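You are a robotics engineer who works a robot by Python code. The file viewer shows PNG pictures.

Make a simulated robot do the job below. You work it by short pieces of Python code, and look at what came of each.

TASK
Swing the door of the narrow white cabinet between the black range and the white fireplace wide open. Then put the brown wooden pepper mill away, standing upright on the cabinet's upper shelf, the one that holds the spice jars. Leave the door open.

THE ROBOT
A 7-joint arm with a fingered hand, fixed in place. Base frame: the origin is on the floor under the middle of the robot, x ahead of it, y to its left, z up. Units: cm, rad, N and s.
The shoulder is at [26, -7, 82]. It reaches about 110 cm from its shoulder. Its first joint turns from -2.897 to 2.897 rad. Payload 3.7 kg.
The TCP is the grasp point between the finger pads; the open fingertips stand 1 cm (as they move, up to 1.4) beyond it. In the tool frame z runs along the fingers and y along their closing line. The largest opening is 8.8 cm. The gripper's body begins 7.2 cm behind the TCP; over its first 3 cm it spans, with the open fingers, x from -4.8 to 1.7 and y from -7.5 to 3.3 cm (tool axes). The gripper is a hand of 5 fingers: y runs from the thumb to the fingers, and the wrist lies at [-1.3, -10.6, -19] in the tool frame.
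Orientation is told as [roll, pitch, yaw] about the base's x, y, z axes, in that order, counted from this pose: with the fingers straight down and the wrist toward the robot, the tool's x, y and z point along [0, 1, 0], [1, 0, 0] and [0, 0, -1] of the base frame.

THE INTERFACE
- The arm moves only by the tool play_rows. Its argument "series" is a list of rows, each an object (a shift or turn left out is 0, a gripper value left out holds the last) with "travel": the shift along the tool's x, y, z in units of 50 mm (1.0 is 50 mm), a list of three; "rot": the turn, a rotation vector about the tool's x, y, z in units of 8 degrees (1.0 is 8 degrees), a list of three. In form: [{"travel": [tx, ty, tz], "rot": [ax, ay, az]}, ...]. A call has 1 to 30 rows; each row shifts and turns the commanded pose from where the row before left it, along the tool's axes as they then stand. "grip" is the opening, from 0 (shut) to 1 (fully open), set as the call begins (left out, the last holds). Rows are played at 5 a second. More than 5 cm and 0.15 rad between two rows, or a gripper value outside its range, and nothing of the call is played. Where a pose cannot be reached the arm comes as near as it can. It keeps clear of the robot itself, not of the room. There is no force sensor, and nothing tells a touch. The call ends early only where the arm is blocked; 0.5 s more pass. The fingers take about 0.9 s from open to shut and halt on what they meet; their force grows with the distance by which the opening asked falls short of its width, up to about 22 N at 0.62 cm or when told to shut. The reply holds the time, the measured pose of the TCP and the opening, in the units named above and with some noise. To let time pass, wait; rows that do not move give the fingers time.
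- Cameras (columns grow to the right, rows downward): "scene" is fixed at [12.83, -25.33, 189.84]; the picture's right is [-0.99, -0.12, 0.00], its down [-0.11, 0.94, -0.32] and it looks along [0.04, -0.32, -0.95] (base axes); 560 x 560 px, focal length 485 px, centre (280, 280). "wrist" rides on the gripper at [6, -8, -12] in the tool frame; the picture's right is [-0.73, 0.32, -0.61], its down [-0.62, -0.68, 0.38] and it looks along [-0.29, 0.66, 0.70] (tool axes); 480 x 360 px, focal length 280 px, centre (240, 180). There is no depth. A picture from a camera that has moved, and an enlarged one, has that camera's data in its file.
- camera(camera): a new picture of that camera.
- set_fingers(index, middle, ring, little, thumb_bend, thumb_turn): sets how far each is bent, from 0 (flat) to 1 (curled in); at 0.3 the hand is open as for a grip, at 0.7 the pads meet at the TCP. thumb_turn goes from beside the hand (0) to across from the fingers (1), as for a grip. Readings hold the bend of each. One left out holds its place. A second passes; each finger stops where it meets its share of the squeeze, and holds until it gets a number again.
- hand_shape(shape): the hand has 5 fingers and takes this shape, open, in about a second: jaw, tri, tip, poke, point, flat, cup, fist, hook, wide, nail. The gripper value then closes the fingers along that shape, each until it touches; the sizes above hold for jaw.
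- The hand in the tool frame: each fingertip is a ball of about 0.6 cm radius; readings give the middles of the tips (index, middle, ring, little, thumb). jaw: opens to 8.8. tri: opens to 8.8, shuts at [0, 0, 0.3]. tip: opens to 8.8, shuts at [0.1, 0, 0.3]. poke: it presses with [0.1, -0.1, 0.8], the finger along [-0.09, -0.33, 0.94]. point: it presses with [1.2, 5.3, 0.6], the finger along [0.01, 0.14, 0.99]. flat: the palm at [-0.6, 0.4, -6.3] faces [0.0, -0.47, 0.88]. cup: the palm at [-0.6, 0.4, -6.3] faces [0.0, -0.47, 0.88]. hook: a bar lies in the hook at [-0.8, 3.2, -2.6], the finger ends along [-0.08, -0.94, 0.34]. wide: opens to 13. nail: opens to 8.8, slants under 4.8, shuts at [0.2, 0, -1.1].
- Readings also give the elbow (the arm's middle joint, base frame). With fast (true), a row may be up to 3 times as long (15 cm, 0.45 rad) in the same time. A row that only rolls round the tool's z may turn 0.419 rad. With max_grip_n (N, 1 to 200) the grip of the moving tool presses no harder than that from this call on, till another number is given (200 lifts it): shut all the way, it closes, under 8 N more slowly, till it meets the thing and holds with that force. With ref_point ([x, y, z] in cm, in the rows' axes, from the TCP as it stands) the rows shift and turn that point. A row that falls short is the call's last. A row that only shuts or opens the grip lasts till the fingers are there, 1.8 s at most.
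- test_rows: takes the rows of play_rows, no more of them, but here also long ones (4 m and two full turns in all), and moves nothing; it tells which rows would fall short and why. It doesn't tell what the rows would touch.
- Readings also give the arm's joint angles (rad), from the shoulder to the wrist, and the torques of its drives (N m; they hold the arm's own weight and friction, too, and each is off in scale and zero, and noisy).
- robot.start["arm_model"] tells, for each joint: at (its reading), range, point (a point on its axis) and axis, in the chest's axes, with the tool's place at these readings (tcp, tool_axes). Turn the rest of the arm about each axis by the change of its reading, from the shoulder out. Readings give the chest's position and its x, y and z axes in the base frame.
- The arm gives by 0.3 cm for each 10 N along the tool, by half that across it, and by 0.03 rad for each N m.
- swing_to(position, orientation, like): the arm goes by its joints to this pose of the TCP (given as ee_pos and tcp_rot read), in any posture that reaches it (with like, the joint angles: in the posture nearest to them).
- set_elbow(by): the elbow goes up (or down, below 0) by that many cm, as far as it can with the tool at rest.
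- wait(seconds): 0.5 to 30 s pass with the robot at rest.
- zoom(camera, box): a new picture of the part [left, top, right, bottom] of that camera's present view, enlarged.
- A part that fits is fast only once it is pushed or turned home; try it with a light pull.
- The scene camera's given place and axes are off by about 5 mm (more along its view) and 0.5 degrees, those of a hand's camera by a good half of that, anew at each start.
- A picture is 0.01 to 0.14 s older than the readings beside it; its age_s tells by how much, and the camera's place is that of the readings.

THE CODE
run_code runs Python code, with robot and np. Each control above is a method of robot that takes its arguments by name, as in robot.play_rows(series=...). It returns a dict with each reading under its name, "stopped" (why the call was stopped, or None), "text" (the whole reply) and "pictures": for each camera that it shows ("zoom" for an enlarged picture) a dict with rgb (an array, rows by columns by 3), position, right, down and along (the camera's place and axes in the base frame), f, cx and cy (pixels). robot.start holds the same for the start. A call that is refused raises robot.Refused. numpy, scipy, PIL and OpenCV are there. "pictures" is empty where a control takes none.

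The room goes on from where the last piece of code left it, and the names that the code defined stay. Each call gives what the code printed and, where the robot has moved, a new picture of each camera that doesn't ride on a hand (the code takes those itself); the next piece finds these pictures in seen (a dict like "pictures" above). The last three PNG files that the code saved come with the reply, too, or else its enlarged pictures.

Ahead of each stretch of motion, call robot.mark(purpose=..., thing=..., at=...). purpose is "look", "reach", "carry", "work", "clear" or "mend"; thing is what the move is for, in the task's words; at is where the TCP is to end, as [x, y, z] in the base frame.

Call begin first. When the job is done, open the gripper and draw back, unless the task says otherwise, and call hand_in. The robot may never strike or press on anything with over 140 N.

Request:
begin()

```text
The code runs in /workdir/runs/start0.
time: 0.0
ee_pos: [2.09, -47.68, 117.55]
tcp_rot: [0.001, -0.001, -0.002]
opening: 8.8
shape: jaw
bend: [0.3, 0.3, 0.3, 0.3, 0.3, 0.97]
fingertips: [[0.53, 4.87, 0.14], [-0.88, 5.03, 0.26], [-2.28, 4.93, 0.02], [-3.6, 4.79, -1.58], [0.03, -5.03, 0.07]]
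joint angles: [-0.063, -0.789, -1.26, 1.222, -0.161, 1.922, -1.267]
joint torques: [-0.54, 23.07, 7.65, -5.26, 0.52, -0.15, 0.0]
elbow: [-5.91, -13.08, 115.89]
chest position: [26.02, -0.04, 82.0]
chest axes: [[1.0, -0.0004, -0.0002], [0.0004, 1.0, 0.0009], [0.0002, -0.0009, 1.0]]
at 0 s; pictures: scene
```

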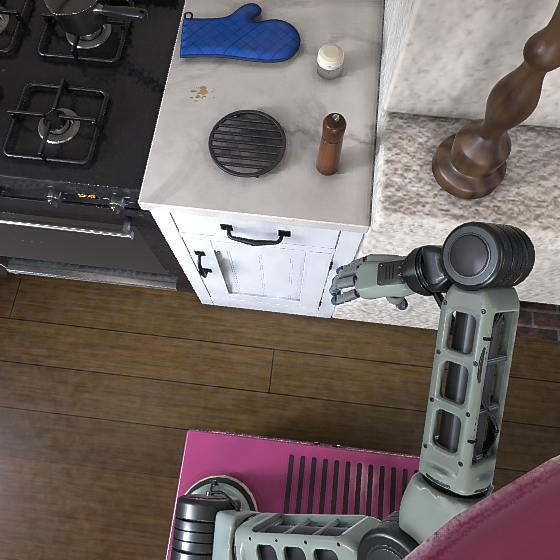

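```python
import json
s=robot.start
for k,v in s.items():
    if k!='pictures': print(k, v)
for k,v in s['pictures'].items():
    print(k,{a:b for a,b in v.items() if a!='rgb'})
z=robot.zoom(camera='scene',box=[130,160,390,340])
z2=robot.zoom(camera='scene',box=[280,80,400,200])
w=robot.camera(camera='wrist')
print(w['text'])
from PIL import Image
Image.fromarray(z['pictures']['zoom']['rgb']).save('z1.png')
Image.fromarray(z2['pictures']['zoom']['rgb']).save('z2.png')
Image.fromarray(w['pictures']['wrist']['rgb']).save('w.png')
```

```text
stopped None
text time: 0.0
ee_pos: [2.09, -47.68, 117.55]
tcp_rot: [0.001, -0.001, -0.002]
opening: 8.8
shape: jaw
bend: [0.3, 0.3, 0.3, 0.3, 0.3, 0.97]
fingertips: [[0.53, 4.87, 0.14], [-0.88, 5.03, 0.26], [-2.28, 4.93, 0.02], [-3.6, 4.79, -1.58], [0.03, -5.03, 0.07]]
joint angles: [-0.063, -0.789, -1.26, 1.222, -0.161, 1.922, -1.267]
joint torques: [-0.54, 23.07, 7.65, -5.26, 0.52, -0.15, 0.0]
elbow: [-5.91, -13.08, 115.89]
chest position: [26.02, -0.04, 82.0]
chest axes: [[1.0, -0.0004, -0.0002], [0.0004, 1.0, 0.0009], [0.0002, -0.0009, 1.0]]
time 0.0
ee_pos [2.09, -47.68, 117.55]
tcp_rot [0.001, -0.001, -0.002]
opening 8.8
shape jaw
bend [0.3, 0.3, 0.3, 0.3, 0.3, 0.97]
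fingertips [[0.53, 4.87, 0.14], [-0.88, 5.03, 0.26], [-2.28, 4.93, 0.02], [-3.6, 4.79, -1.58], [0.03, -5.03, 0.07]]
joint angles [-0.063, -0.789, -1.26, 1.222, -0.161, 1.922, -1.267]
joint torques [-0.54, 23.07, 7.65, -5.26, 0.52, -0.15, 0.0]
elbow [-5.91, -13.08, 115.89]
chest position [26.02, -0.04, 82.0]
chest axes [[1.0, -0.0004, -0.0002], [0.0004, 1.0, 0.0009], [0.0002, -0.0009, 1.0]]
arm_model {'at': [-0.06301, -0.78976, -1.261, 1.22173, -0.1597, 1.92143, -1.26763], 'range': [[-2.86234, 2.86234], [-1.46608, 2.05949], [-2.56563, 2.56563], [0.03491, 2.56563], [-2.86234, 2.86234], [-2.00713, 2.00713], [-3.00197, 3.00197]], 'point': [[-0.01, -6.94, -15.95], [-0.02, -6.93, 0.05], [-9.94, -7.55, 9.9], [-31.93, -12.91, 33.79], [-34.91, -23.59, 42.13], [-34.48, -48.77, 54.65], [-30.27, -48.79, 49.06]], 'axis': [[0.0002, -0.0009, -1.0], [-0.063, 0.998, -0.0009], [-0.7089, -0.0442, 0.7039], [0.6498, 0.3471, 0.6762], [0.0152, -0.8954, 0.445], [0.7624, 0.2983, 0.5742], [0.6023, -0.0029, -0.7982]], 'slides': [False, False, False, False, False, False, False], 'tcp': [-23.88, -47.58, 35.68], 'tool_axes': [[0.0019, 1.0, -0.0022], [1.0, -0.0019, 0.0006], [0.0006, -0.0022, -1.0]]}
scene {'position': array([ 12.83, -25.33, 189.84]), 'right': array([-0.993 , -0.1182,  0.    ]), 'down': array([-0.112 ,  0.9404, -0.321 ]), 'along': array([ 0.038 , -0.3188, -0.9471]), 'f': 484.7, 'cx': 280.0, 'cy': 280.0, 'age_s': 0.123}
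wrist {'position': array([ -5.75, -41.59, 129.6 ]), 'right': array([ 0.3205, -0.7269,  0.6075]), 'down': array([-0.6828, -0.6217, -0.3836]), 'along': array([ 0.6565, -0.2918, -0.6956]), 'f': 280.2, 'cx': 240.0, 'cy': 180.0, 'age_s': 0.115}
taken
at 0 s; pictures: z1.png, z2.png, w.png
```

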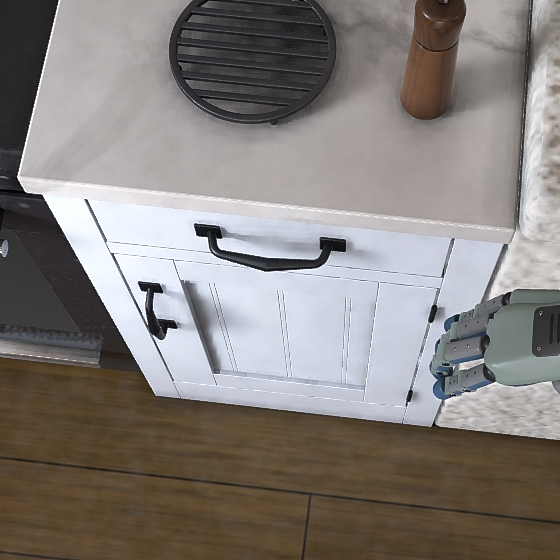

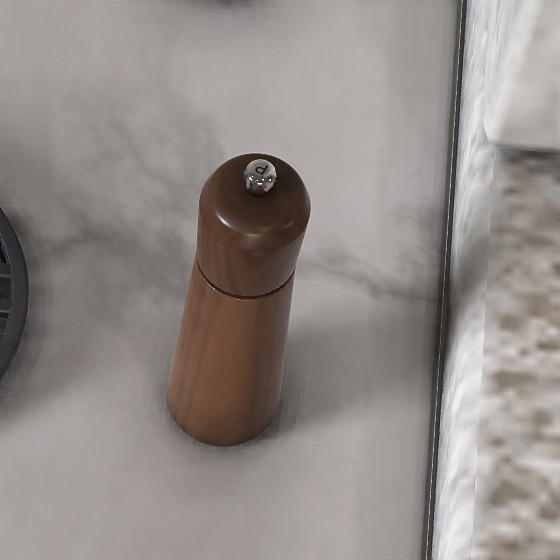

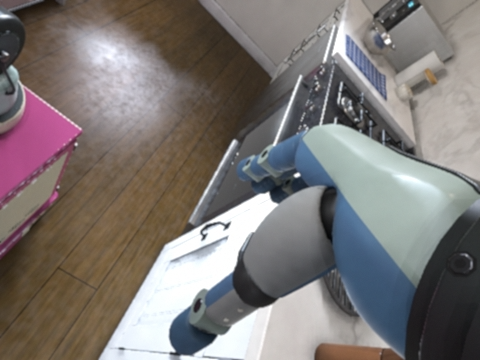

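```python
def ray(p,u,v):
    d=np.array(p['along'])+np.array(p['right'])*(u-p['cx'])/p['f']+np.array(p['down'])*(v-p['cy'])/p['f']
    return np.array(p['position'],float), d/np.linalg.norm(d)
def hit(p,u,v,axis,val):
    o,d=ray(p,u,v); t=(val-o[axis])/d[axis]; return o+t*d
def hitp(p,u,v,p0,n):
    o,d=ray(p,u,v); t=np.dot(np.array(p0)-o,n)/np.dot(d,n); return o+t*d
def proj(p,X):
    r=np.array(X,float)-p['position']; zz=r@p['along']
    return np.array([p['cx']+p['f']*(r@p['right'])/zz, p['cy']+p['f']*(r@p['down'])/zz])
def tri(*obs):
    A=np.zeros((3,3));b=np.zeros(3);rs=[]
    for p,u,v in obs:
        o,d=ray(p,u,v);M=np.eye(3)-np.outer(d,d);A+=M;b+=M@o;rs.append((o,M))
    X=np.linalg.solve(A,b)
    return X,[round(float(np.linalg.norm(M@(X-o))),2) for o,M in rs]
def Z(cam,box,name):
    z=robot.zoom(camera=cam,box=box)['pictures']['zoom']
    Image.fromarray(z['rgb']).save(name); return z
S0=robot.start['pictures']['scene']; W0=w['pictures']['wrist']
Z1=z['pictures']['zoom']; Z2=z2['pictures']['zoom']
Z3=Z('scene',[165,220,265,320],'z3.png')
Z4=Z('wrist',[140,190,300,310],'z4.png')
Z5=Z('wrist',[80,240,240,360],'z5.png')
np.set_printoptions(precision=2,suppress=True)
for q in (Z3,Z4,Z5): print(q['rgb'].shape,q['f'],q['cx'],q['cy'])
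print(hit(Z1,156,396,2,0),hit(Z1,433,426,2,0))
for zz in (85,88,90,92,95): print(zz,hit(Z1,18,178,2,zz),hit(Z1,514,231,2,zz))
```

```text
(560, 560, 3) 2714.2 644.0 336.0
(360, 480, 3) 840.6 300.0 -30.0
(360, 480, 3) 840.6 480.0 -180.0
[ 50.57 -75.32   0.  ] [ -1.87 -75.7    0.  ]
85 [ 53.33 -76.16  85.  ] [ -2.27 -76.22  85.  ]
88 [ 52.17 -74.7   88.  ] [ -1.84 -74.76  88.  ]
90 [ 51.4  -73.73  90.  ] [ -1.55 -73.79  90.  ]
92 [ 50.63 -72.76  92.  ] [ -1.26 -72.82  92.  ]
95 [ 49.47 -71.31  95.  ] [ -0.83 -71.36  95.  ]
at 0 s; pictures: z3.png, z4.png, z5.png
```

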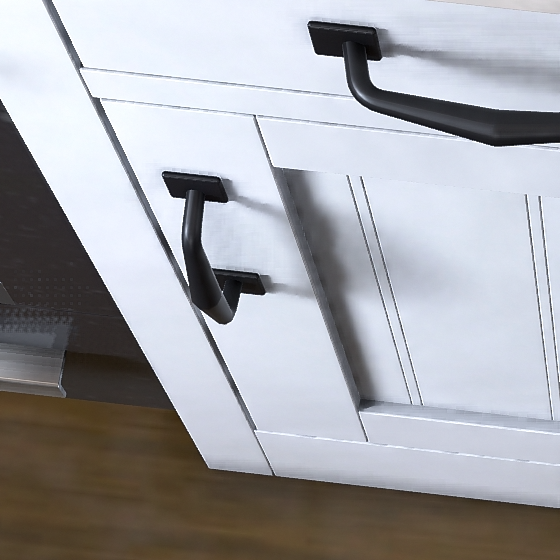

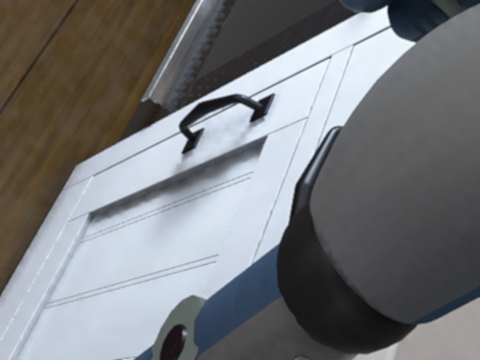

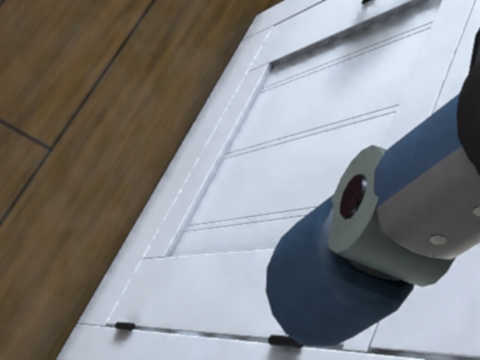

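```python
print('up plate',tri((Z3,195,187),(Z4,262,108)))
print('lo plate',tri((Z3,238,282),(Z4,192,141)))
print('door TL',tri((Z3,100,98),(Z4,330,57)))
print('door BL',tri((Z3,256,431),(Z4,93,176)))
print('floor L',tri((Z3,208,467),(Z4,77,165)))
print('panel TL',tri((Z3,274,168),(Z4,267,136)))
print('hinge up',tri((Z1,432,314),(Z5,286,341)))
print('hinge lo',tri((Z1,409,396),(Z5,125,326)))
print('handle apex',tri((Z3,207,298),(Z4,200,107)))
for Y in (-75.5,):
  for n,(p,u,v) in dict(upl=(Z3,195,187),lol=(Z3,238,282),TL=(Z3,100,98),BL=(Z3,256,431),TR=(Z1,440,289),BR=(Z1,406,407),hu=(Z1,432,314),hl=(Z1,409,396),drawerTL=(Z1,86,200),drawerTR=(Z1,454,239)).items():
    print(n,hit(p,u,v,1,Y))
Z6=Z('wrist',[260,260,420,360],'z6.png')
Z7=Z('scene',[290,220,390,320],'z7.png')
Z8=Z('scene',[300,200,560,460],'z8.png')
```

```text
up plate (array([ 42.37, -74.69,  58.25]), [0.3, 0.3])
lo plate (array([ 42.09, -74.54,  44.12]), [0.32, 0.32])
door TL (array([ 45.5, -74.8,  68.4]), [0.4, 0.4])
door BL (array([ 45.37, -74.85,  12.61]), [0.22, 0.22])
floor L (array([ 50.52, -74.99,   0.86]), [0.28, 0.28])
panel TL (array([ 37.82, -74.95,  61.55]), [0.3, 0.3])
hinge up (array([  4.36, -74.39,  60.98]), [0.24, 0.24])
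hinge lo (array([  4.26, -74.38,  22.  ]), [0.13, 0.13])
handle apex (array([ 42.18, -70.96,  51.17]), [0.39, 0.39])
upl [ 42.63 -75.5   56.94]
lol [ 42.44 -75.5   42.27]
TL [ 45.63 -75.5   67.73]
BL [ 45.66 -75.5   11.1 ]
TR [  4.   -75.5   67.74]
BR [  4.06 -75.5   11.59]
hu [  4.12 -75.5   58.69]
hl [  4.08 -75.5   18.67]
drawerTL [ 45.99 -75.5   82.58]
drawerTR [  4.03 -75.5   82.82]
at 0 s; pictures: z6.png, z7.png, z8.png
```

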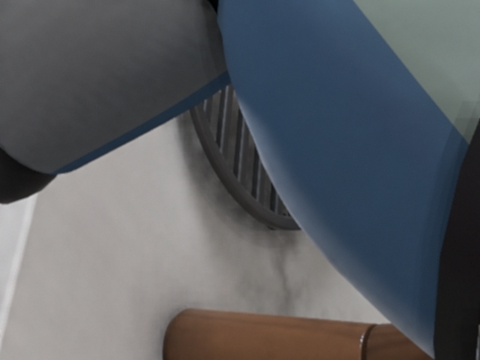

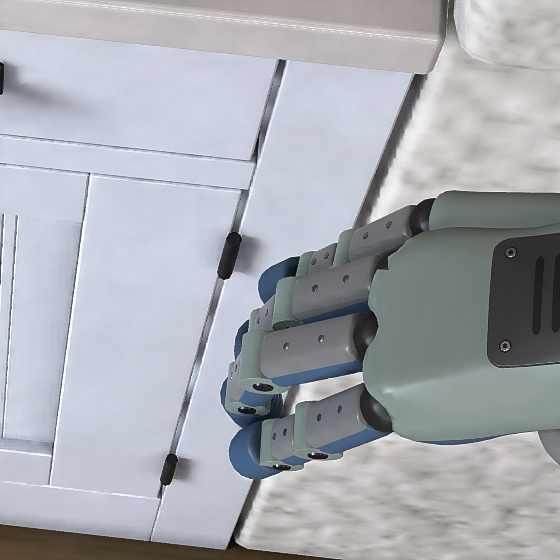

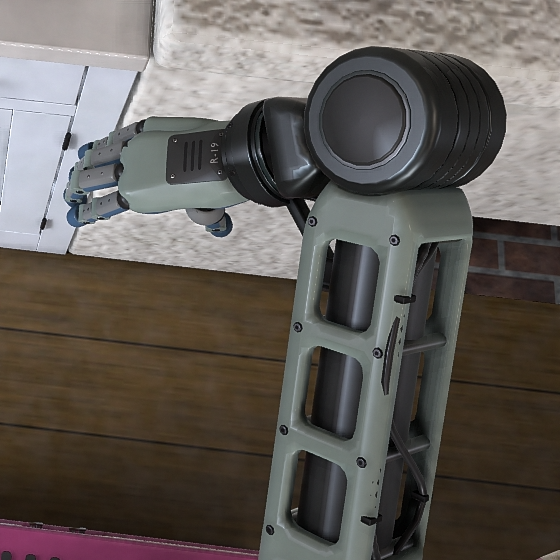

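```python
Z9=Z('scene',[160,400,320,560],'z9.png')
Z10=Z('wrist',[0,60,160,280],'z10.png')
print(Z10['rgb'].shape)
print('cart corner',tri((S0,188,430),(W0,81,129)))
for zz in (40,50,55,60,65): print(zz,hit(S0,188,430,2,zz),hit(S0,418,457,2,zz))
# mill
print('seam',tri((Z2,246,270),(Z6,362,372)))
for zz in (88,90,92): print(zz,hit(Z2,225,396,2,zz),hit(Z6,195,358,2,zz))
r=robot.test_rows(series=[{'travel':[0,1,0],'rot':[0,0,0]}])
print(r)
```

```text
(360, 480, 3)
cart corner (array([ 36.04, -25.66,  62.21]), [0.37, 0.37])
40 [ 40.3  -26.09  40.  ] [-27.38 -26.6   40.  ]
50 [ 38.46 -26.04  50.  ] [-24.7  -26.52  50.  ]
55 [ 37.55 -26.02  55.  ] [-23.36 -26.48  55.  ]
60 [ 36.63 -25.99  60.  ] [-22.01 -26.43  60.  ]
65 [ 35.71 -25.97  65.  ] [-20.67 -26.39  65.  ]
seam (array([  9.47, -87.04, 102.57]), [0.56, 0.56])
88 [  8.83 -90.11  88.  ] [ 11.66 -91.62  88.  ]
90 [  8.91 -88.84  90.  ] [ 10.82 -89.22  90.  ]
92 [  8.99 -87.57  92.  ] [  9.99 -86.81  92.  ]
{'stopped': None, 'text': 'every row is in reach\nfingertips at the last pose, as now bent (base frame): [[12.0, -47.2, 117.4], [12.1, -48.6, 117.3], [12.1, -50.0, 117.6], [11.9, -51.3, 119.2], [2.1, -47.7, 117.5]]', 'every row is in reach': '', 'fingertips at the last pose, as now bent (base frame)': [[12.0, -47.2, 117.4], [12.1, -48.6, 117.3], [12.1, -50.0, 117.6], [11.9, -51.3, 119.2], [2.1, -47.7, 117.5]], 'pictures': {}}
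at 0 s; pictures: scene, z9.png, z10.png
```

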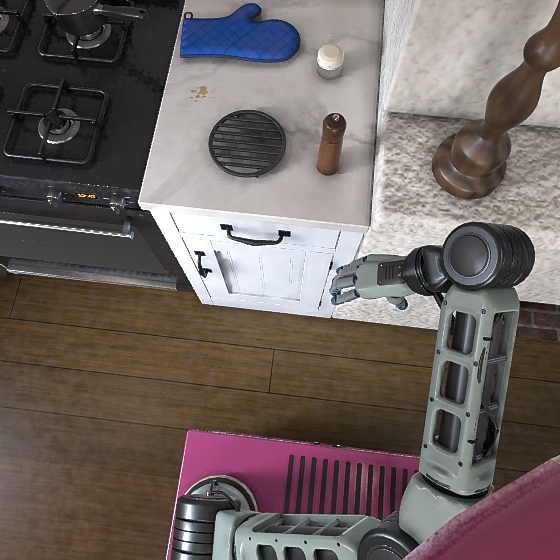

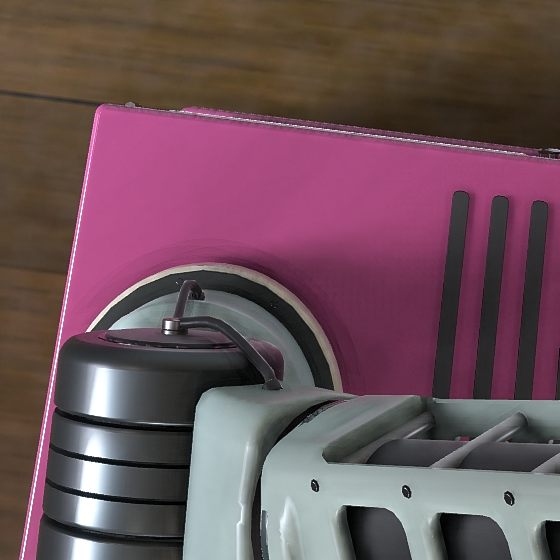

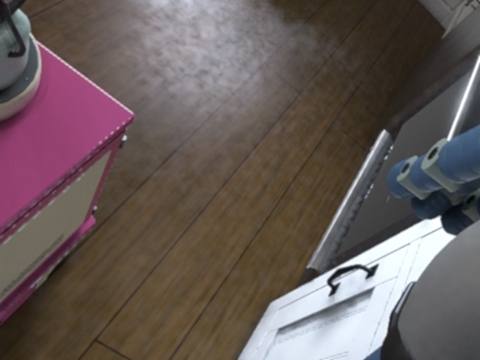

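```python
from scipy.spatial.transform import Rotation as Rot
from scipy.optimize import least_squares
AM=robot.start['arm_model']
CP=np.array(robot.start['chest position']); CA=np.array(robot.start['chest axes']).T
q_at=np.array(AM['at']); PT=np.array(AM['point']); AX=np.array(AM['axis']); AX=AX/np.linalg.norm(AX,axis=1)[:,None]
RNG=np.array(AM['range'])
T0p=np.array(AM['tcp']); T0R=Rot.from_matrix(np.array(AM['tool_axes']).T).as_matrix()
def fk(q):
    R=np.eye(3);t=np.zeros(3);pts=[];axs=[]
    for i in range(7):
        pts.append(CP+CA@(R@PT[i]+t));axs.append(CA@R@AX[i])
        Ri=Rot.from_rotvec(AX[i]*(q[i]-q_at[i])).as_matrix()
        ti=PT[i]-Ri@PT[i]
        t=R@ti+t;R=R@Ri
    return CP+CA@(R@T0p+t), CA@R@T0R, np.array(pts), np.array(axs)
R0=np.array([[0,1,0],[1,0,0],[0,0,-1.]]).T
def rpy2R(r): return Rot.from_euler('xyz',r).as_matrix()@R0
def R2rpy(R): return Rot.from_matrix(R@R0.T).as_euler('xyz')
def ik(p,R,q0,w=0.02,qref=None):
    qref=q0 if qref is None else qref
    def f(q):
        pp,RR,_,_=fk(q)
        return np.r_[(pp-p),30*Rot.from_matrix(RR@R.T).as_rotvec(),w*(q-qref)]
    s=least_squares(f,np.clip(q0,RNG[:,0]+1e-3,RNG[:,1]-1e-3),bounds=(RNG[:,0],RNG[:,1]))
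    return s.x,np.linalg.norm(s.fun[:6])
def Rz(d): return Rot.from_euler('z',d,degrees=True).as_matrix()
def Rx(d): return Rot.from_euler('x',d,degrees=True).as_matrix()
def Rhand(yaw,pitch,up=True):
    # fingers toward -y, pitched down, then yawed; up: index finger on top
    zt=np.array([0,-1.,0]); xt=np.array([0,0,1. if up else -1.]); yt=np.cross(zt,xt)
    return Rz(yaw)@Rx(pitch)@np.c_[xt,yt,zt]
print(Rhand(0,20,True)[:,2])
H=np.array([4.2,-74.5,0]); HB=np.array([42.2,-71.2,51.2])
def hpos(th,P=HB): return H+Rz(th)@(P-H)
qs=np.array(robot.start['joint angles'])
print(fk(qs)[0],fk(qs)[2])
for up in (False,True):
  for pitch in (0,20):
    print('up',up,'pitch',pitch)
    q=qs.copy(); p0,Ra,_,_=fk(qs); Rb=Rhand(0,pitch,up); rv=Rot.from_matrix(Rb@Ra.T).as_rotvec()
    for s_ in np.linspace(0,1,15):
        q,e=ik(p0+(HB+[0,8,0]-p0)*s_,Rot.from_rotvec(rv*s_).as_matrix()@Ra,q)
    for th in range(0,121,15):
        q,e=ik(hpos(th),Rhand(th,pitch,up),q)
        _,_,pts,_=fk(q)
        print(th,q,round(e,2),'elb',pts[3],'wr',pts[5])
# mill height
for zc in (89,90,91,92):
    b=hit(Z2,225,396,2,zc); o,d=ray(Z2,260,175); t=((b-o)[:2]@d[:2])/(d[:2]@d[:2]); print(zc,b,o+t*d)
```

```text
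[ 0.   -0.94 -0.34]
[  2.16 -47.62 117.67] [[ 26.    -6.97  66.04]
 [ 26.    -6.97  82.04]
 [ 16.09  -7.59  91.9 ]
 [ -5.88 -12.96 115.81]
 [ -8.85 -23.65 124.15]
 [ -8.39 -48.83 136.66]
 [ -4.2  -48.85 131.06]]
up False pitch 0
0 [-1.06 -1.44 -2.47  2.01 -0.83 -1.18 -2.18] 0.0 elb [  5.6  -49.03  84.72] wr [ 31.61 -52.23  52.46]
15 [-0.94 -1.41 -2.57  2.16 -1.2  -1.12 -2.1 ] 0.0 elb [  0.17 -45.84  85.86] wr [ 24.91 -45.89  52.46]
30 [-0.67 -1.44 -2.57  2.23 -1.72 -0.89 -1.9 ] 0.0 elb [ -9.29 -37.64  84.58] wr [ 16.8  -41.5   52.46]
45 [-0.43 -1.43 -2.57  2.2  -2.39 -0.86 -1.43] 0.0 elb [-15.4  -28.61  85.19] wr [  7.83 -39.37  52.45]
60 [-0.3  -1.39 -2.57  2.08 -2.86 -1.12 -1.11] 0.13 elb [-17.71 -23.05  86.91] wr [ -1.34 -39.65  52.51]
75 [-0.32 -1.31 -2.57  1.95 -2.86 -1.42 -1.03] 9.34 elb [-16.98 -23.4   90.74] wr [ -7.9  -43.31  55.4 ]
90 [-0.34 -1.37 -2.57  1.65 -2.86 -1.85 -0.89] 16.87 elb [-17.07 -24.39  87.86] wr [-17.11 -48.36  53.9 ]
105 [-0.35 -1.4  -2.57  1.46 -2.86 -2.01 -0.81] 23.04 elb [-16.89 -25.2   86.6 ] wr [-22.8  -50.96  54.52]
120 [-0.38 -1.39 -2.57  1.35 -2.86 -2.01 -0.8 ] 31.31 elb [-16.24 -26.52  87.12] wr [-25.71 -53.52  56.97]
up False pitch 20
0 [-1.05 -1.31 -2.42  2.06 -0.6  -0.9  -2.02] 0.0 elb [  5.68 -48.22  90.87] wr [ 31.61 -53.8   58.87]
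15 [-0.91 -1.29 -2.48  2.23 -0.98 -0.81 -1.94] 0.0 elb [ -0.03 -44.68  91.69] wr [ 25.32 -47.41  58.87]
30 [-0.75 -1.26 -2.57  2.31 -1.52 -0.72 -1.71] 0.0 elb [ -5.63 -39.65  93.19] wr [ 17.59 -42.87  58.87]
45 [-0.52 -1.25 -2.57  2.29 -2.29 -0.67 -1.22] 0.0 elb [-12.31 -31.38  93.4 ] wr [  8.95 -40.48  58.87]
60 [-0.37 -1.22 -2.57  2.19 -2.86 -0.91 -0.88] 0.61 elb [-15.2  -25.3   94.64] wr [  0.24 -40.44  59.15]
75 [-0.35 -1.12 -2.57  2.11 -2.86 -1.14 -0.89] 10.85 elb [-14.22 -23.87  99.06] wr [ -5.24 -42.44  62.97]
90 [-0.33 -1.15 -2.57  1.87 -2.86 -1.49 -0.84] 20.09 elb [-14.77 -23.52  98.05] wr [-13.62 -46.59  63.49]
105 [-0.39 -1.34 -2.57  1.4  -2.86 -2.01 -0.68] 26.75 elb [-15.9  -26.61  89.19] wr [-24.72 -53.78  59.  ]
120 [-0.41 -1.35 -2.57  1.27 -2.86 -2.01 -0.73] 33.54 elb [-15.44 -27.64  88.95] wr [-27.94 -55.91  61.16]
up True pitch 0
0 [-1.62 -1.43 -2.57  1.79  0.71 -2.01  1.18] 0.0 elb [ 30.36 -53.5   84.92] wr [ 52.8  -52.23  49.95]
15 [-1.48 -1.39 -2.57  2.14  0.42 -2.01  1.19] 4.07 elb [ 23.84 -53.5   86.83] wr [ 45.18 -42.49  52.9 ]
30 [-1.1  -1.47 -2.57  2.43 -0.24 -2.01  0.84] 5.8 elb [  6.99 -49.74  83.43] wr [ 33.28 -34.1   55.29]
45 [-0.55 -1.47 -2.57  2.57 -0.77 -1.48  0.55] 8.7 elb [-12.79 -33.16  83.43] wr [ 20.16 -29.76  58.33]
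60 [ 0.05 -1.47 -2.57  2.48 -1.43 -0.78  0.82] 6.25 elb [-20.81  -6.89  83.43] wr [  5.87 -23.83  56.43]
75 [ 0.21 -1.47 -2.57  2.24 -2.21 -0.77  1.54] 1.67 elb [-20.22   0.43  83.43] wr [ -5.39 -22.19  51.87]
90 [ 0.12 -1.44 -2.57  1.91 -2.57 -1.1   1.95] 0.0 elb [-20.61  -3.44  84.83] wr [-18.07 -25.9   49.95]
105 [-0.03 -1.46 -2.57  1.52 -2.74 -1.48  2.16] 0.0 elb [-20.66 -10.66  83.55] wr [-29.89 -33.32  49.95]
120 [-0.19 -1.47 -2.57  1.19 -2.84 -1.77  2.25] 4.43 elb [-19.47 -18.08  83.43] wr [-37.61 -42.02  54.7 ]
up True pitch 20
0 [-1.49 -1.39 -2.39  1.87  0.78 -1.85  0.87] 0.0 elb [ 24.98 -53.48  87.4 ] wr [ 52.79 -52.95  56.52]
15 [-1.44 -1.35 -2.5   2.22  0.56 -1.91  1.  ] 0.0 elb [ 22.67 -53.15  89.05] wr [ 45.56 -41.11  56.52]
30 [-1.19 -1.45 -2.57  2.48  0.03 -2.01  0.78] 0.6 elb [ 10.66 -51.15  84.33] wr [ 35.18 -31.95  56.81]
45 [-0.6  -1.47 -2.57  2.57 -0.56 -1.45  0.36] 5.17 elb [-11.4  -35.11  83.43] wr [ 21.34 -30.03  58.33]
60 [ 0.04 -1.47 -2.57  2.57 -1.04 -0.75  0.3 ] 2.01 elb [-20.8   -7.57  83.43] wr [  8.61 -22.82  58.33]
75 [ 0.17 -1.35 -2.57  2.34 -1.97 -0.57  1.17] 0.0 elb [-19.98  -1.19  88.78] wr [ -4.04 -21.98  56.52]
90 [ 0.11 -1.28 -2.57  2.03 -2.56 -0.86  1.76] 0.0 elb [-19.69  -4.33  91.96] wr [-17.35 -25.9   56.51]
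105 [-0.02 -1.32 -2.57  1.64 -2.8  -1.23  1.98] 0.0 elb [-20.02 -10.3   90.01] wr [-29.19 -33.14  56.51]
120 [-0.2  -1.45 -2.57  1.16 -2.86 -1.65  2.05] 2.94 elb [-19.31 -18.62  84.06] wr [-38.62 -42.74  56.26]
89 [  8.87 -89.48  89.  ] [  9.01 -89.48 106.69]
90 [  8.91 -88.84  90.  ] [  9.04 -88.85 107.51]
91 [  8.95 -88.2   91.  ] [  9.08 -88.21 108.34]
92 [  8.99 -87.57  92.  ] [  9.12 -87.57 109.16]
at 0 s; pictures: none, as the robot has not moved
```

```python
def flipw(q):
    q=q.copy(); q[4]+=np.pi if q[4]<0 else -np.pi; q[5]*=-1; q[6]+=np.pi if q[6]<0 else -np.pi; return q
for pitch,lag in ((0,0),(10,0),(10,0.15),(20,0)):
    print('pitch',pitch,'lag',lag)
    q=flipw(np.array([-1.05,-1.31,-2.42,2.06,-0.6,-0.9,-2.02]))
    for th in range(0,121,15):
        q,e=ik(hpos(th),Rhand(th*(1-lag),pitch,False),q)
        _,_,pts,_=fk(q)
        print(th,q,round(e,2),'elb',pts[3],'wr',pts[5])
Rg=Rhand(0,10,False)
qg,e=ik(HB+[0,9,1.5],Rg,flipw(np.array([-1.0,-1.25,-2.35,2.06,-0.6,-0.9,-2.02])))
print(qg,e)
for s_ in np.linspace(0,1,11):
    p,R,pts,_=fk(qs+(qg-qs)*s_); print(round(s_,1),p,'z',R[:,2],'elb',pts[3],'wr',pts[5])
```

```text
pitch 0 lag 0
0 [-1.06 -1.45 -2.47  2.01  2.31  1.18  0.96] 0.0 elb [  5.49 -48.98  84.62] wr [ 31.61 -52.23  52.45]
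15 [-0.94 -1.41 -2.57  2.16  1.95  1.12  1.04] 0.0 elb [  0.18 -45.84  85.85] wr [ 24.91 -45.9   52.45]
30 [-0.67 -1.44 -2.57  2.23  1.42  0.89  1.24] 0.0 elb [ -9.28 -37.65  84.58] wr [ 16.8  -41.51  52.45]
45 [-0.43 -1.43 -2.57  2.2   0.75  0.86  1.71] 0.0 elb [-15.4  -28.61  85.19] wr [  7.83 -39.38  52.45]
60 [-0.3  -1.39 -2.57  2.08  0.27  1.12  2.04] 0.0 elb [-17.74 -22.99  86.85] wr [ -1.38 -39.63  52.45]
75 [-0.27 -1.38 -2.57  1.89  0.01  1.48  2.13] 0.0 elb [-18.16 -21.52  87.58] wr [-10.21 -42.27  52.45]
90 [-0.31 -1.4  -2.57  1.63 -0.2   1.83  2.1 ] 0.0 elb [-17.68 -23.24  86.49] wr [-18.07 -47.1   52.45]
105 [-0.37 -1.41 -2.57  1.43 -0.43  2.01  1.95] 3.68 elb [-16.54 -26.13  86.07] wr [-22.78 -52.19  54.29]
120 [-0.46 -1.4  -2.57  1.29 -0.74  2.01  1.71] 9.93 elb [-14.78 -29.5   86.7 ] wr [-24.42 -57.59  57.61]
pitch 10 lag 0
0 [-1.06 -1.38 -2.45  2.05  2.43  1.05  1.04] 0.0 elb [  5.47 -48.66  87.78] wr [ 31.61 -52.74  55.72]
15 [-0.95 -1.33 -2.55  2.21  2.06  1.    1.13] 0.0 elb [  0.94 -45.8   89.58] wr [ 25.04 -46.39  55.72]
30 [-0.7  -1.35 -2.57  2.28  1.53  0.8   1.32] 0.0 elb [ -7.8  -38.65  88.88] wr [ 17.05 -41.95  55.72]
45 [-0.47 -1.34 -2.57  2.25  0.81  0.76  1.8 ] 0.0 elb [-14.2  -29.85  89.32] wr [  8.19 -39.74  55.73]
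60 [-0.33 -1.31 -2.57  2.13  0.27  1.02  2.15] 0.0 elb [-16.81 -23.87  90.64] wr [ -0.94 -39.89  55.73]
75 [-0.28 -1.3  -2.57  1.94 -0.02  1.37  2.24] 0.0 elb [-17.45 -21.92  91.06] wr [ -9.73 -42.4   55.73]
90 [-0.31 -1.33 -2.57  1.69 -0.24  1.71  2.18] 0.0 elb [-17.23 -23.22  89.75] wr [-17.56 -47.1   55.73]
105 [-0.39 -1.39 -2.57  1.39 -0.47  2.01  2.02] 0.38 elb [-16.14 -26.81  86.87] wr [-23.73 -53.48  55.91]
120 [-0.47 -1.39 -2.57  1.24 -0.76  2.01  1.78] 6.29 elb [-14.48 -29.97  86.99] wr [-25.4  -58.57  58.87]
pitch 10 lag 0.15
0 [-1.06 -1.38 -2.45  2.05  2.43  1.05  1.04] 0.0 elb [  5.47 -48.66  87.78] wr [ 31.61 -52.74  55.72]
15 [-0.95 -1.34 -2.54  2.22  2.11  1.02  1.09] 0.0 elb [  0.95 -45.89  89.15] wr [ 25.64 -45.81  55.72]
30 [-0.7  -1.36 -2.57  2.31  1.67  0.83  1.2 ] 0.0 elb [ -7.93 -38.64  88.19] wr [ 17.95 -40.54  55.72]
45 [-0.43 -1.36 -2.57  2.31  0.97  0.71  1.65] 0.0 elb [-15.17 -28.37  88.33] wr [  8.99 -37.36  55.72]
60 [-0.26 -1.32 -2.57  2.2   0.37  0.91  2.08] 0.0 elb [-18.   -20.84  90.08] wr [ -0.67 -36.56  55.73]
75 [-0.19 -1.3  -2.57  2.    0.07  1.25  2.23] 0.0 elb [-18.58 -18.05  91.1 ] wr [-10.4  -38.28  55.73]
90 [-0.22 -1.32 -2.57  1.73 -0.11  1.6   2.22] 0.0 elb [-18.5  -19.13  90.09] wr [-19.52 -42.49  55.73]
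105 [-0.31 -1.39 -2.57  1.4  -0.28  1.94  2.12] 0.0 elb [-17.7  -23.11  86.76] wr [-27.42 -49.    55.73]
120 [-0.39 -1.41 -2.57  1.19 -0.49  2.01  1.95] 5.77 elb [-16.2  -26.88  86.01] wr [-30.49 -54.54  58.48]
pitch 20 lag 0
0 [-1.05 -1.31 -2.42  2.06  2.54  0.9   1.12] 0.0 elb [  5.68 -48.22  90.87] wr [ 31.6  -53.8   58.86]
15 [-0.91 -1.29 -2.48  2.23  2.16  0.81  1.2 ] 0.0 elb [ -0.03 -44.68  91.69] wr [ 25.31 -47.42  58.86]
30 [-0.75 -1.26 -2.57  2.31  1.62  0.72  1.43] 0.0 elb [ -5.63 -39.65  93.19] wr [ 17.58 -42.88  58.86]
45 [-0.52 -1.25 -2.57  2.29  0.85  0.67  1.92] 0.0 elb [-12.31 -31.38  93.4 ] wr [  8.94 -40.49  58.86]
60 [-0.36 -1.23 -2.57  2.18  0.25  0.91  2.28] 0.0 elb [-15.38 -25.11  94.32] wr [ -0.02 -40.42  58.87]
75 [-0.3  -1.23 -2.57  2.   -0.06  1.26  2.35] 0.0 elb [-16.37 -22.59  94.44] wr [ -8.7  -42.67  58.87]
90 [-0.32 -1.26 -2.57  1.75 -0.28  1.59  2.28] 0.0 elb [-16.49 -23.34  92.97] wr [-16.49 -47.1   58.87]
105 [-0.39 -1.33 -2.57  1.46 -0.5   1.89  2.11] 0.0 elb [-15.8  -26.57  89.83] wr [-22.88 -53.39  58.86]
120 [-0.48 -1.38 -2.57  1.2  -0.78  2.01  1.85] 2.65 elb [-14.11 -30.56  87.25] wr [-26.12 -59.68  60.12]
[-1.01 -1.38 -2.46  2.28  2.46  1.2   0.89] 1.0275315858323623e-05
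0.0 [  2.16 -47.62 117.67] z [-0. -0. -1.] elb [ -5.88 -12.96 115.81] wr [ -8.39 -48.83 136.66]
0.1 [  8.17 -49.56 113.69] z [ 0.26  0.27 -0.93] elb [ -7.38 -16.43 113.49] wr [ -6.89 -55.25 128.34]
0.2 [ 13.65 -50.98 111.19] z [ 0.44  0.56 -0.7 ] elb [ -8.35 -20.14 111.01] wr [ -4.07 -60.64 119.33]
0.3 [ 18.19 -52.82 109.68] z [ 0.53  0.79 -0.32] elb [ -8.77 -24.   108.38] wr [ -0.09 -64.62 109.88]
0.4 [ 21.8  -55.85 108.16] z [0.49 0.86 0.14] elb [ -8.6  -27.92 105.64] wr [  4.78 -66.9  100.29]
0.5 [ 24.9  -60.25 105.32] z [0.36 0.72 0.59] elb [ -7.85 -31.8  102.79] wr [ 10.21 -67.29  90.88]
0.6 [ 28.07 -65.36  99.94] z [0.2  0.36 0.91] elb [ -6.53 -35.55  99.85] wr [ 15.78 -65.72  81.97]
0.7 [ 31.72 -69.76  91.33] z [ 0.07 -0.13  0.99] elb [ -4.68 -39.09  96.85] wr [ 21.07 -62.27  73.9 ]
0.8 [ 35.81 -71.62  79.69] z [ 0.01 -0.61  0.79] elb [ -2.33 -42.34  93.81] wr [ 25.67 -57.2   66.93]
0.9 [ 39.66 -69.35  66.17] z [-0.   -0.93  0.36] elb [  0.46 -45.23  90.75] wr [ 29.25 -50.86  61.32]
1.0 [ 42.2 -62.2  52.7] z [ 0.   -0.98 -0.17] elb [  3.62 -47.71  87.69] wr [ 31.61 -43.74  57.22]
at 0 s; pictures: none, as the robot has not moved
```

```python
def cartd(p):
    lo=np.array([-37,-26.5,0]);hi=np.array([37,26.5,64.]); return np.linalg.norm(np.maximum(0,np.maximum(lo-p,p-hi)))
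def clear_cart(q):
    p,R,pts,ax=fk(q); W=pts[5]
    P=[W+ax[5]*4,W-ax[5]*4,W,pts[6]]+[W+(pts[4]-W)*s for s in (0.2,0.4,0.6,0.8,1)]
    return min(cartd(x) for x in P)
import time
for up in (True,False):
  for pitch in (15,30,45):
    print('up',up,'pitch',pitch)
    for rel in ((0,15,30,45) if up else (0,-15,-30,-45)):
        q=np.array([-1.49,-1.39,-2.39,1.87,0.5,-1.7,0.87]) if up else np.array([-1.05,-1.31,-2.42,2.06,-0.6,-0.9,-2.02])
        out=[]
        for th in range(0,106,15):
            q,e=ik(hpos(th),Rhand(th+rel,pitch,up),q)
            out.append('%s c%4.1f [%5.2f %5.2f %5.2f]'%('X' if e>0.3 else ' ',clear_cart(q),q[4],q[5],q[6]))
        print(rel,'|'.join(out))
```

```text
up True pitch 15
0   c27.1 [ 0.69 -1.94  0.90]|  c13.5 [ 0.48 -2.00  1.02]|X c 4.9 [-0.07 -2.01  0.77]|X c 2.9 [-0.62 -1.45  0.40]|X c 0.0 [-1.14 -0.74  0.44]|  c 0.0 [-2.06 -0.61  1.28]|  c 0.0 [-2.57 -0.92  1.81]|  c 0.6 [-2.79 -1.30  2.02]
15   c23.5 [ 0.47 -1.79  0.89]|  c12.7 [ 0.15 -1.88  0.91]|X c 5.9 [-0.39 -1.76  0.56]|X c 2.3 [-0.84 -1.11  0.36]|X c 0.0 [-1.56 -0.59  0.78]|  c 0.0 [-2.41 -0.72  1.60]|  c 0.5 [-2.76 -1.08  1.93]|X c 5.5 [-2.86 -1.46  2.02]
30   c22.4 [ 0.21 -1.64  0.89]|  c14.2 [-0.21 -1.67  0.74]|X c 7.7 [-0.68 -1.39  0.48]|X c 3.3 [-1.14 -0.83  0.52]|  c 0.0 [-2.01 -0.60  1.23]|  c 0.2 [-2.65 -0.87  1.80]|X c 4.4 [-2.86 -1.23  1.96]|X c 8.9 [-2.86 -1.62  2.01]
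45   c24.0 [-0.12 -1.46  0.82]|  c15.9 [-0.51 -1.38  0.69]|  c 9.9 [-0.93 -1.07  0.59]|  c 5.7 [-1.53 -0.69  0.88]|  c 4.3 [-2.37 -0.70  1.57]|  c 5.5 [-2.83 -1.02  1.91]|X c 9.5 [-2.86 -1.35  1.94]|X c12.5 [-2.86 -1.79  2.01]
up True pitch 30
0   c28.3 [ 0.85 -1.79  0.71]|  c14.8 [ 0.63 -1.82  0.82]|  c 4.7 [ 0.25 -1.89  0.81]|X c 2.7 [-0.42 -1.49  0.27]|X c 0.0 [-0.88 -0.76  0.11]|  c 0.0 [-1.71 -0.49  0.88]|  c 0.0 [-2.51 -0.72  1.64]|  c 3.0 [-2.82 -1.09  1.88]
15   c24.7 [ 0.65 -1.62  0.69]|  c13.5 [ 0.37 -1.67  0.77]|  c 5.8 [-0.12 -1.69  0.53]|X c 2.0 [-0.65 -1.15  0.15]|  c 0.0 [-1.12 -0.59  0.33]|  c 0.0 [-2.23 -0.54  1.34]|  c 0.7 [-2.75 -0.88  1.78]|X c 7.0 [-2.86 -1.23  1.84]
30   c23.3 [ 0.41 -1.44  0.68]|  c14.8 [ 0.06 -1.50  0.67]|  c 8.2 [-0.39 -1.37  0.39]|  c 4.1 [-0.82 -0.88  0.23]|  c 0.5 [-1.63 -0.49  0.81]|  c 1.0 [-2.58 -0.67  1.61]|X c 5.7 [-2.86 -1.02  1.79]|X c10.5 [-2.86 -1.36  1.78]
45   c24.5 [ 0.13 -1.27  0.67]|  c17.2 [-0.24 -1.26  0.57]|  c11.0 [-0.64 -1.04  0.41]|  c 6.6 [-1.16 -0.65  0.52]|  c 4.0 [-2.17 -0.53  1.28]|  c 6.2 [-2.81 -0.82  1.75]|X c10.2 [-2.86 -1.12  1.74]|X c14.5 [-2.86 -1.49  1.74]
up True pitch 45
0   c30.7 [ 1.02 -1.68  0.47]|  c17.2 [ 0.82 -1.68  0.56]|  c 6.5 [ 0.50 -1.69  0.60]|X c 3.4 [-0.13 -1.52  0.11]|X c 0.0 [-0.47 -0.72 -0.31]|  c 0.0 [-0.61 -0.20 -0.33]|  c 0.0 [-0.54  0.43 -0.54]|  c 2.7 [-0.41  0.88 -0.78]
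15   c27.1 [ 0.86 -1.49  0.42]|  c15.4 [ 0.59 -1.50  0.50]|  c 7.3 [ 0.21 -1.52  0.50]|X c 4.0 [-0.28 -1.09 -0.18]|X c 0.0 [-0.27 -0.44 -0.62]|  c 0.0 [-0.33  0.11 -0.71]|  c 1.3 [-0.32  0.63 -0.84]|  c 6.3 [-0.33  1.07 -0.98]
30   c25.2 [ 0.66 -1.28  0.41]|  c16.1 [ 0.34 -1.32  0.46]|  c 9.1 [-0.07 -1.30  0.33]|X c 4.4 [-0.25 -0.76 -0.42]|  c 1.3 [-0.43 -0.22 -0.51]|  c 2.2 [-0.44  0.38 -0.69]|  c 4.6 [-0.41  0.86 -0.87]|  c 8.0 [-0.43  1.27 -1.05]
45   c25.7 [ 0.41 -1.08  0.44]|  c18.1 [ 0.06 -1.12  0.41]|  c12.1 [-0.32 -1.02  0.24]|  c 8.1 [-0.75 -0.68  0.15]|  c 4.0 [-1.72 -0.38  0.77]|  c 4.8 [-2.73 -0.60  1.55]|X c 7.7 [-2.86 -0.88  1.53]|X c12.1 [-2.86 -1.17  1.46]
up False pitch 15
0   c25.1 [-0.65 -0.97 -2.06]|  c17.9 [-1.03 -0.91 -1.97]|  c12.5 [-1.56 -0.76 -1.77]|  c 9.6 [-2.31 -0.71 -1.29]|X c10.2 [-2.86 -0.96 -0.94]|X c12.8 [-2.86 -1.21 -0.92]|X c16.3 [-2.86 -1.59 -0.85]|X c17.0 [-2.86 -2.01 -0.72]
-15   c24.1 [-0.34 -1.22 -2.18]|  c15.6 [-0.68 -1.17 -2.14]|  c 9.4 [-1.13 -0.92 -2.12]|  c 5.0 [-1.87 -0.63 -1.69]|  c 4.4 [-2.68 -0.79 -1.06]|X c 7.6 [-2.86 -1.10 -0.93]|X c11.7 [-2.86 -1.44 -0.88]|X c13.8 [-2.86 -2.01 -0.72]
-30   c23.7 [-0.09 -1.46 -2.24]|  c14.3 [-0.40 -1.44 -2.21]|  c 7.1 [-0.82 -1.21 -2.32]|  c 2.2 [-1.38 -0.69 -2.17]|  c 0.0 [-2.39 -0.62 -1.31]|X c 1.8 [-2.86 -0.98 -0.94]|X c 6.9 [-2.86 -1.31 -0.89]|X c10.7 [-2.86 -1.75 -0.79]
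-45   c24.8 [ 0.13 -1.67 -2.25]|  c13.9 [-0.14 -1.69 -2.20]|  c 5.7 [-0.57 -1.58 -2.33]|X c 1.6 [-1.03 -0.92 -2.42]|  c 0.0 [-1.94 -0.52 -1.75]|  c 0.0 [-2.71 -0.81 -1.04]|X c 1.6 [-2.86 -1.18 -0.89]|X c 6.7 [-2.86 -1.57 -0.82]
up False pitch 30
0   c27.7 [-0.50 -0.72 -1.93]|  c20.4 [-0.86 -0.60 -1.91]|  c14.3 [-1.48 -0.57 -1.56]|  c11.1 [-2.28 -0.59 -1.07]|X c11.3 [-2.86 -0.81 -0.75]|X c12.1 [-2.86 -1.00 -0.81]|X c15.2 [-2.86 -1.28 -0.83]|X c20.0 [-2.86 -1.99 -0.62]
-15   c26.6 [-0.17 -0.98 -2.02]|  c18.2 [-0.51 -0.90 -2.03]|  c11.7 [-0.95 -0.72 -1.96]|  c 6.9 [-1.73 -0.53 -1.53]|  c 6.0 [-2.68 -0.65 -0.85]|X c 7.9 [-2.86 -0.92 -0.78]|X c11.0 [-2.86 -1.19 -0.80]|X c17.3 [-2.86 -1.66 -0.72]
-30   c25.1 [ 0.09 -1.21 -2.08]|  c16.9 [-0.22 -1.18 -2.08]|  c 9.5 [-0.63 -1.04 -2.09]|  c 4.5 [-1.17 -0.64 -2.01]|  c 1.2 [-2.30 -0.50 -1.15]|X c 3.3 [-2.86 -0.82 -0.75]|X c 6.9 [-2.86 -1.10 -0.77]|X c12.8 [-2.86 -1.48 -0.74]
-45   c25.5 [ 0.29 -1.44 -2.12]|  c15.3 [ 0.02 -1.43 -2.10]|  c 8.1 [-0.36 -1.35 -2.11]|X c 4.1 [-0.75 -0.70 -2.44]|  c 0.0 [-1.69 -0.45 -1.69]|  c 0.0 [-2.72 -0.68 -0.83]|X c 2.6 [-2.86 -1.01 -0.73]|X c 8.3 [-2.86 -1.34 -0.72]
up False pitch 45
0   c31.4 [-0.38 -0.43 -1.81]|  c24.5 [-0.63 -0.29 -1.90]|  c16.9 [-1.59 -0.40 -1.18]|  c13.6 [-2.37 -0.49 -0.74]|X c12.6 [-2.86 -0.67 -0.53]|X c12.3 [-2.86 -0.81 -0.68]|X c14.0 [-2.86 -0.96 -0.83]|X c16.7 [-2.86 -1.17 -0.94]
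-15   c29.9 [-0.06 -0.68 -1.86]|  c22.2 [-0.35 -0.61 -1.92]|  c16.2 [-0.67 -0.38 -2.00]|  c12.2 [-0.79  0.13 -2.27]|  c 8.6 [-0.70  0.66 -2.62]|  c 8.6 [-0.65  1.09 -2.92]|X c10.8 [-0.75  1.48 -3.00]|X c14.2 [-0.86  1.75 -3.00]
-30   c27.6 [ 0.23 -0.91 -1.93]|  c19.8 [-0.07 -0.88 -1.96]|  c13.7 [-0.41 -0.72 -2.03]|  c 9.6 [-0.79 -0.31 -2.11]|  c 6.5 [-0.73  0.38 -2.49]|  c 6.5 [-0.63  0.89 -2.81]|X c 7.7 [-0.67  1.33 -3.00]|X c12.4 [-0.77  1.63 -3.00]
-45   c26.9 [ 0.44 -1.16 -1.99]|  c17.7 [ 0.17 -1.14 -1.99]|  c10.8 [-0.17 -1.02 -2.05]|X c 5.7 [-0.09 -0.48 -2.76]|  c 2.0 [-0.22  0.02 -2.90]|  c 2.9 [-0.33  0.57 -3.00]|  c 6.1 [-0.53  1.09 -3.00]|X c 9.9 [-0.67  1.50 -3.00]
at 0 s; pictures: none, as the robot has not moved
```

```python
def pose_of(r): return np.array(r['ee_pos'],float), rpy2R(r['tcp_rot'])
def to_rows(p,R,poses):
    rows=[]
    for p2,R2 in poses:
        t=R.T@(np.array(p2)-p)/5.0
        rv=Rot.from_matrix(R.T@R2).as_rotvec()/np.radians(8)
        rows.append({'travel':[float(x) for x in t],'rot':[float(x) for x in rv]}); p,R=np.array(p2,float),R2
    return rows
def rowmax(rows): return max(np.linalg.norm(r['travel'])*5 for r in rows), max(np.linalg.norm(r['rot'])*np.radians(8) for r in rows)
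HANDPTS=np.array([[2,6.2,0.9],[-4.8,6.2,0.9],[1,-5.7,0.9],[2,3.3,-10],[-4.8,3.3,-10],[-4.8,-7.5,-10],[2,-7.5,-10],[8,-8,-12],[6,-10,-13],[-1.3,-10.6,-19]])
PITCH=15
Rg=Rhand(0,PITCH,False)
Ppre=np.array([42.2,-71.6,51.0])-Rg[:,2]*10
qg,e=ik(Ppre,Rg,np.array([-1.01,-1.33,-2.42,2.28,2.5,1.1,0.95])); print(Ppre,qg,e)
ss=np.linspace(0,1,21)
def qpath(x,s):
    return qs+(qg-qs)*s+x[:7]*np.sin(np.pi*s)+x[7:14]*np.sin(2*np.pi*s)
def cost(x):
    Q=[qpath(x,s) for s in ss]; F=[fk(q) for q in Q]; res=[]
    for i in range(1,len(ss)):
        res+=list((F[i][0]-F[i-1][0])*0.25)
        res+=list(Rot.from_matrix(F[i][1]@F[i-1][1].T).as_rotvec()*4)
        res+=list((Q[i]-Q[i-1])*2.0)
    for q,f in zip(Q,F):
        hp=f[0]+HANDPTS@f[1].T
        res.append(20*max(0,0.75-q[5])); res.append(30*max(0,-2.48-q[2])); res.append(30*max(0,-1.40-q[1]))
        res.append(max(0,-63.5-min(hp[:,1].min(),f[2][5][1]-5)))
        res.append(max(0,10-min(cartd(h) for h in hp)))
    return np.array(res)
sol=least_squares(cost,np.zeros(14),max_nfev=40); xa=sol.x
tot=0;prev=None
for s_ in ss:
    q=qpath(xa,s_);p,R,pts,_=fk(q)
    if prev is not None: tot+=np.linalg.norm(Rot.from_matrix(R@prev.T).as_rotvec())
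    prev=R
    print(round(s_,2),q,p,'z',R[:,2],'elb',pts[3],'wr',pts[5])
print(tot)
```

```text
[ 42.2  -61.94  53.59] [-1.   -1.33 -2.43  2.31  2.54  1.13  0.93] 1.546346170505386e-06
0.0 [-0.06 -0.79 -1.26  1.22 -0.16  1.92 -1.27] [  2.16 -47.62 117.67] z [-0. -0. -1.] elb [ -5.88 -12.96 115.81] wr [ -8.39 -48.83 136.66]
0.05 [-0.08 -0.79 -1.36  1.3  -0.04  1.88 -1.11] [  4.32 -48.16 114.13] z [ 0.09  0.19 -0.98] elb [ -6.22 -13.69 115.35] wr [ -8.08 -51.89 131.62]
0.1 [-0.1  -0.8  -1.46  1.39  0.07  1.84 -0.95] [  6.38 -48.46 110.8 ] z [ 0.2   0.38 -0.9 ] elb [ -6.6  -14.44 114.82] wr [ -7.86 -54.41 126.14]
0.15 [-0.12 -0.81 -1.56  1.47  0.19  1.8  -0.8 ] [  8.34 -48.65 107.65] z [ 0.31  0.55 -0.77] elb [ -7.04 -15.25 114.17] wr [ -7.68 -56.37 120.2 ]
0.2 [-0.15 -0.83 -1.66  1.56  0.3   1.75 -0.66] [ 10.18 -48.85 104.63] z [ 0.42  0.68 -0.6 ] elb [ -7.57 -16.18 113.36] wr [ -7.41 -57.74 113.86]
0.25 [-0.18 -0.85 -1.76  1.65  0.41  1.71 -0.53] [ 11.95 -49.13 101.68] z [ 0.51  0.77 -0.38] elb [ -8.18 -17.25 112.35] wr [ -6.91 -58.48 107.19]
0.3 [-0.21 -0.87 -1.86  1.73  0.52  1.66 -0.42] [ 13.69 -49.53  98.74] z [ 0.58  0.8  -0.14] elb [ -8.84 -18.52 111.12] wr [ -6.04 -58.57 100.35]
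0.35 [-0.25 -0.9  -1.96  1.82  0.64  1.61 -0.32] [ 15.45 -50.06  95.79] z [0.63 0.77 0.11] elb [ -9.49 -20.   109.67] wr [ -4.69 -58.    93.55]
0.4 [-0.29 -0.94 -2.06  1.91  0.75  1.56 -0.23] [ 17.28 -50.72  92.79] z [0.64 0.69 0.34] elb [-10.06 -21.71 108.02] wr [ -2.79 -56.84  87.04]
0.45 [-0.34 -0.98 -2.15  1.99  0.86  1.52 -0.15] [ 19.22 -51.5   89.76] z [0.62 0.56 0.55] elb [-10.49 -23.63 106.2 ] wr [ -0.4  -55.17  81.08]
0.5 [-0.39 -1.02 -2.23  2.07  0.98  1.47 -0.07] [ 21.26 -52.38  86.66] z [0.58 0.38 0.72] elb [-10.69 -25.75 104.27] wr [  2.38 -53.15  75.87]
0.55 [-0.45 -1.06 -2.3   2.14  1.1   1.42 -0.  ] [ 23.41 -53.37  83.51] z [0.52 0.18 0.83] elb [-10.6  -28.03 102.28] wr [  5.4  -50.96  71.53]
0.6 [-0.51 -1.11 -2.36  2.2   1.23  1.38  0.07] [ 25.63 -54.44  80.26] z [ 0.47 -0.04  0.88] elb [-10.19 -30.4  100.32] wr [  8.51 -48.81  68.07]
0.65 [-0.57 -1.15 -2.41  2.25  1.37  1.34  0.15] [ 27.88 -55.58  76.93] z [ 0.41 -0.26  0.87] elb [ -9.43 -32.82  98.44] wr [ 11.57 -46.89  65.44]
0.7 [-0.63 -1.18 -2.45  2.29  1.52  1.3   0.24] [ 30.11 -56.78  73.5 ] z [ 0.35 -0.47  0.81] elb [ -8.34 -35.22  96.71] wr [ 14.53 -45.33  63.51]
0.75 [-0.69 -1.22 -2.47  2.32  1.67  1.26  0.33] [ 32.27 -58.01  70.02] z [ 0.3  -0.65  0.69] elb [ -6.93 -37.56  95.17] wr [ 17.38 -44.24  62.12]
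0.8 [-0.75 -1.25 -2.48  2.33  1.83  1.23  0.43] [ 34.34 -59.22  66.54] z [ 0.25 -0.8   0.54] elb [ -5.25 -39.79  93.83] wr [ 20.16 -43.61  61.16]
0.85 [-0.82 -1.27 -2.48  2.34  2.    1.2   0.55] [ 36.32 -60.35  63.12] z [ 0.19 -0.91  0.36] elb [ -3.32 -41.89  92.7 ] wr [ 22.93 -43.4   60.51]
0.9 [-0.88 -1.29 -2.47  2.33  2.18  1.18  0.67] [ 38.25 -61.29  59.81] z [ 0.13 -0.98  0.16] elb [ -1.19 -43.84  91.75] wr [ 25.74 -43.49  60.09]
0.95 [-0.94 -1.31 -2.45  2.32  2.36  1.16  0.8 ] [ 40.2  -61.89  56.65] z [ 0.06 -1.   -0.05] elb [  1.11 -45.62  90.93] wr [ 28.63 -43.73  59.85]
1.0 [-1.   -1.33 -2.43  2.31  2.54  1.13  0.93] [ 42.2  -61.94  53.59] z [ 0.   -0.97 -0.26] elb [  3.54 -47.24  90.18] wr [ 31.61 -43.94  59.7 ]
5.089364447837627
at 0 s; pictures: none, as the robot has not moved
```

```python
p0,Rs=pose_of(robot.start)
PG=np.array([42.2,-71.6,51.0])
app=[fk(qpath(xa,s))[:2] for s in np.linspace(0,1,19)[1:]]
sw=[(hpos(th,PG),Rhand(th,PITCH,False)) for th in range(0,111,10)]
r=robot.test_rows(series=to_rows(p0,Rs,app+sw)); print(r['text'])
r=robot.test_rows(series=to_rows(p0,Rs,app)); print(r['text'])
```

```text
would fall short: row 30 (row 30: joint 3, 6 at its end (1 is at the shoulder); short by 0.8 cm and 0.017 rad; another posture of the arm reaches the last pose)
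fingertips at the last pose, as now bent (base frame): [[-13.1, -35.3, 50.5], [-12.7, -35.0, 51.8], [-12.6, -35.0, 53.2], [-13.7, -35.6, 54.9], [-9.7, -44.6, 51.0]]
every row is in reach
fingertips at the last pose, as now bent (base frame): [[47.1, -62.1, 53.1], [47.2, -62.6, 54.4], [47.2, -62.7, 55.9], [47.0, -61.4, 57.5], [37.2, -62.2, 53.6]]
at 0 s; pictures: scene
```

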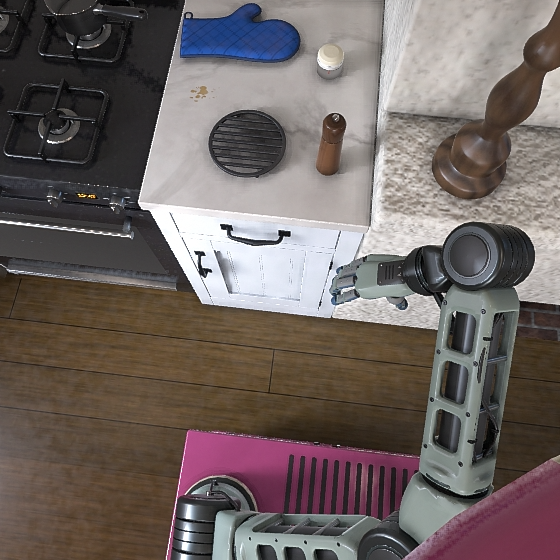

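```python
def ease(n,a=0.2):
    # trapezoid profile, returns n fractions ending at 1
    t=(np.arange(n)+0.5)/n; v=np.minimum(1,np.minimum(t,1-t)/a+0.15); return np.cumsum(v)/v.sum()
def show(r):
    print(r['stopped'],'t',r['time'],'pos',r['ee_pos'],'rot',r['tcp_rot'],'open',r['opening'],'\n q',r['joint angles'],'tq',r['joint torques'],'elb',r['elbow'],'\n bend',r['bend'],'tips',r['fingertips'])
def shot(cam,name,scale=2):
    p=robot.camera(camera=cam)['pictures'][cam]; im=Image.fromarray(p['rgb']); im.resize((im.width*scale,im.height*scale),Image.LANCZOS).save(name); return p
app=[fk(qpath(xa,s))[:2] for s in ease(30,0.15)]
rows=to_rows(p0,Rs,app); print(rowmax(rows))
robot.mark(purpose='reach',thing='door of the narrow white cabinet',at=[42.2,-71.6,51.0])
r=robot.play_rows(series=rows,grip=0.6,fast=True); show(r)
W1=shot('wrist','w1.png')
print(proj(W1,HB)*2,proj(W1,[42.37,-74.69,58.25])*2,proj(W1,[42.09,-74.54,44.12])*2)
```

```text
(np.float64(3.1970552560781815), np.float64(0.20022024998990567))
None t 7.1 pos [42.06, -61.9, 53.66] rot [-1.31, 0.0, 0.002] open 5.39 
 q [-0.906, -1.408, -2.339, 2.313, 2.55, 1.054, 0.805] tq [0.09, 27.81, 9.5, 2.39, -0.69, 0.42, 0.07] elb [-0.27, -45.42, 86.67] 
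 bend [0.46, 0.46, 0.46, 0.46, 0.45, 0.99] tips [[0.45, 3.31, 0.34], [-0.91, 3.3, 0.32], [-2.25, 3.27, -0.01], [-3.58, 3.48, -0.96], [0.02, -3.3, 0.3]]
[324.39 524.15] [448.26 618.5 ] [161.01 471.83]
at 7 s; pictures: scene, w1.png
```

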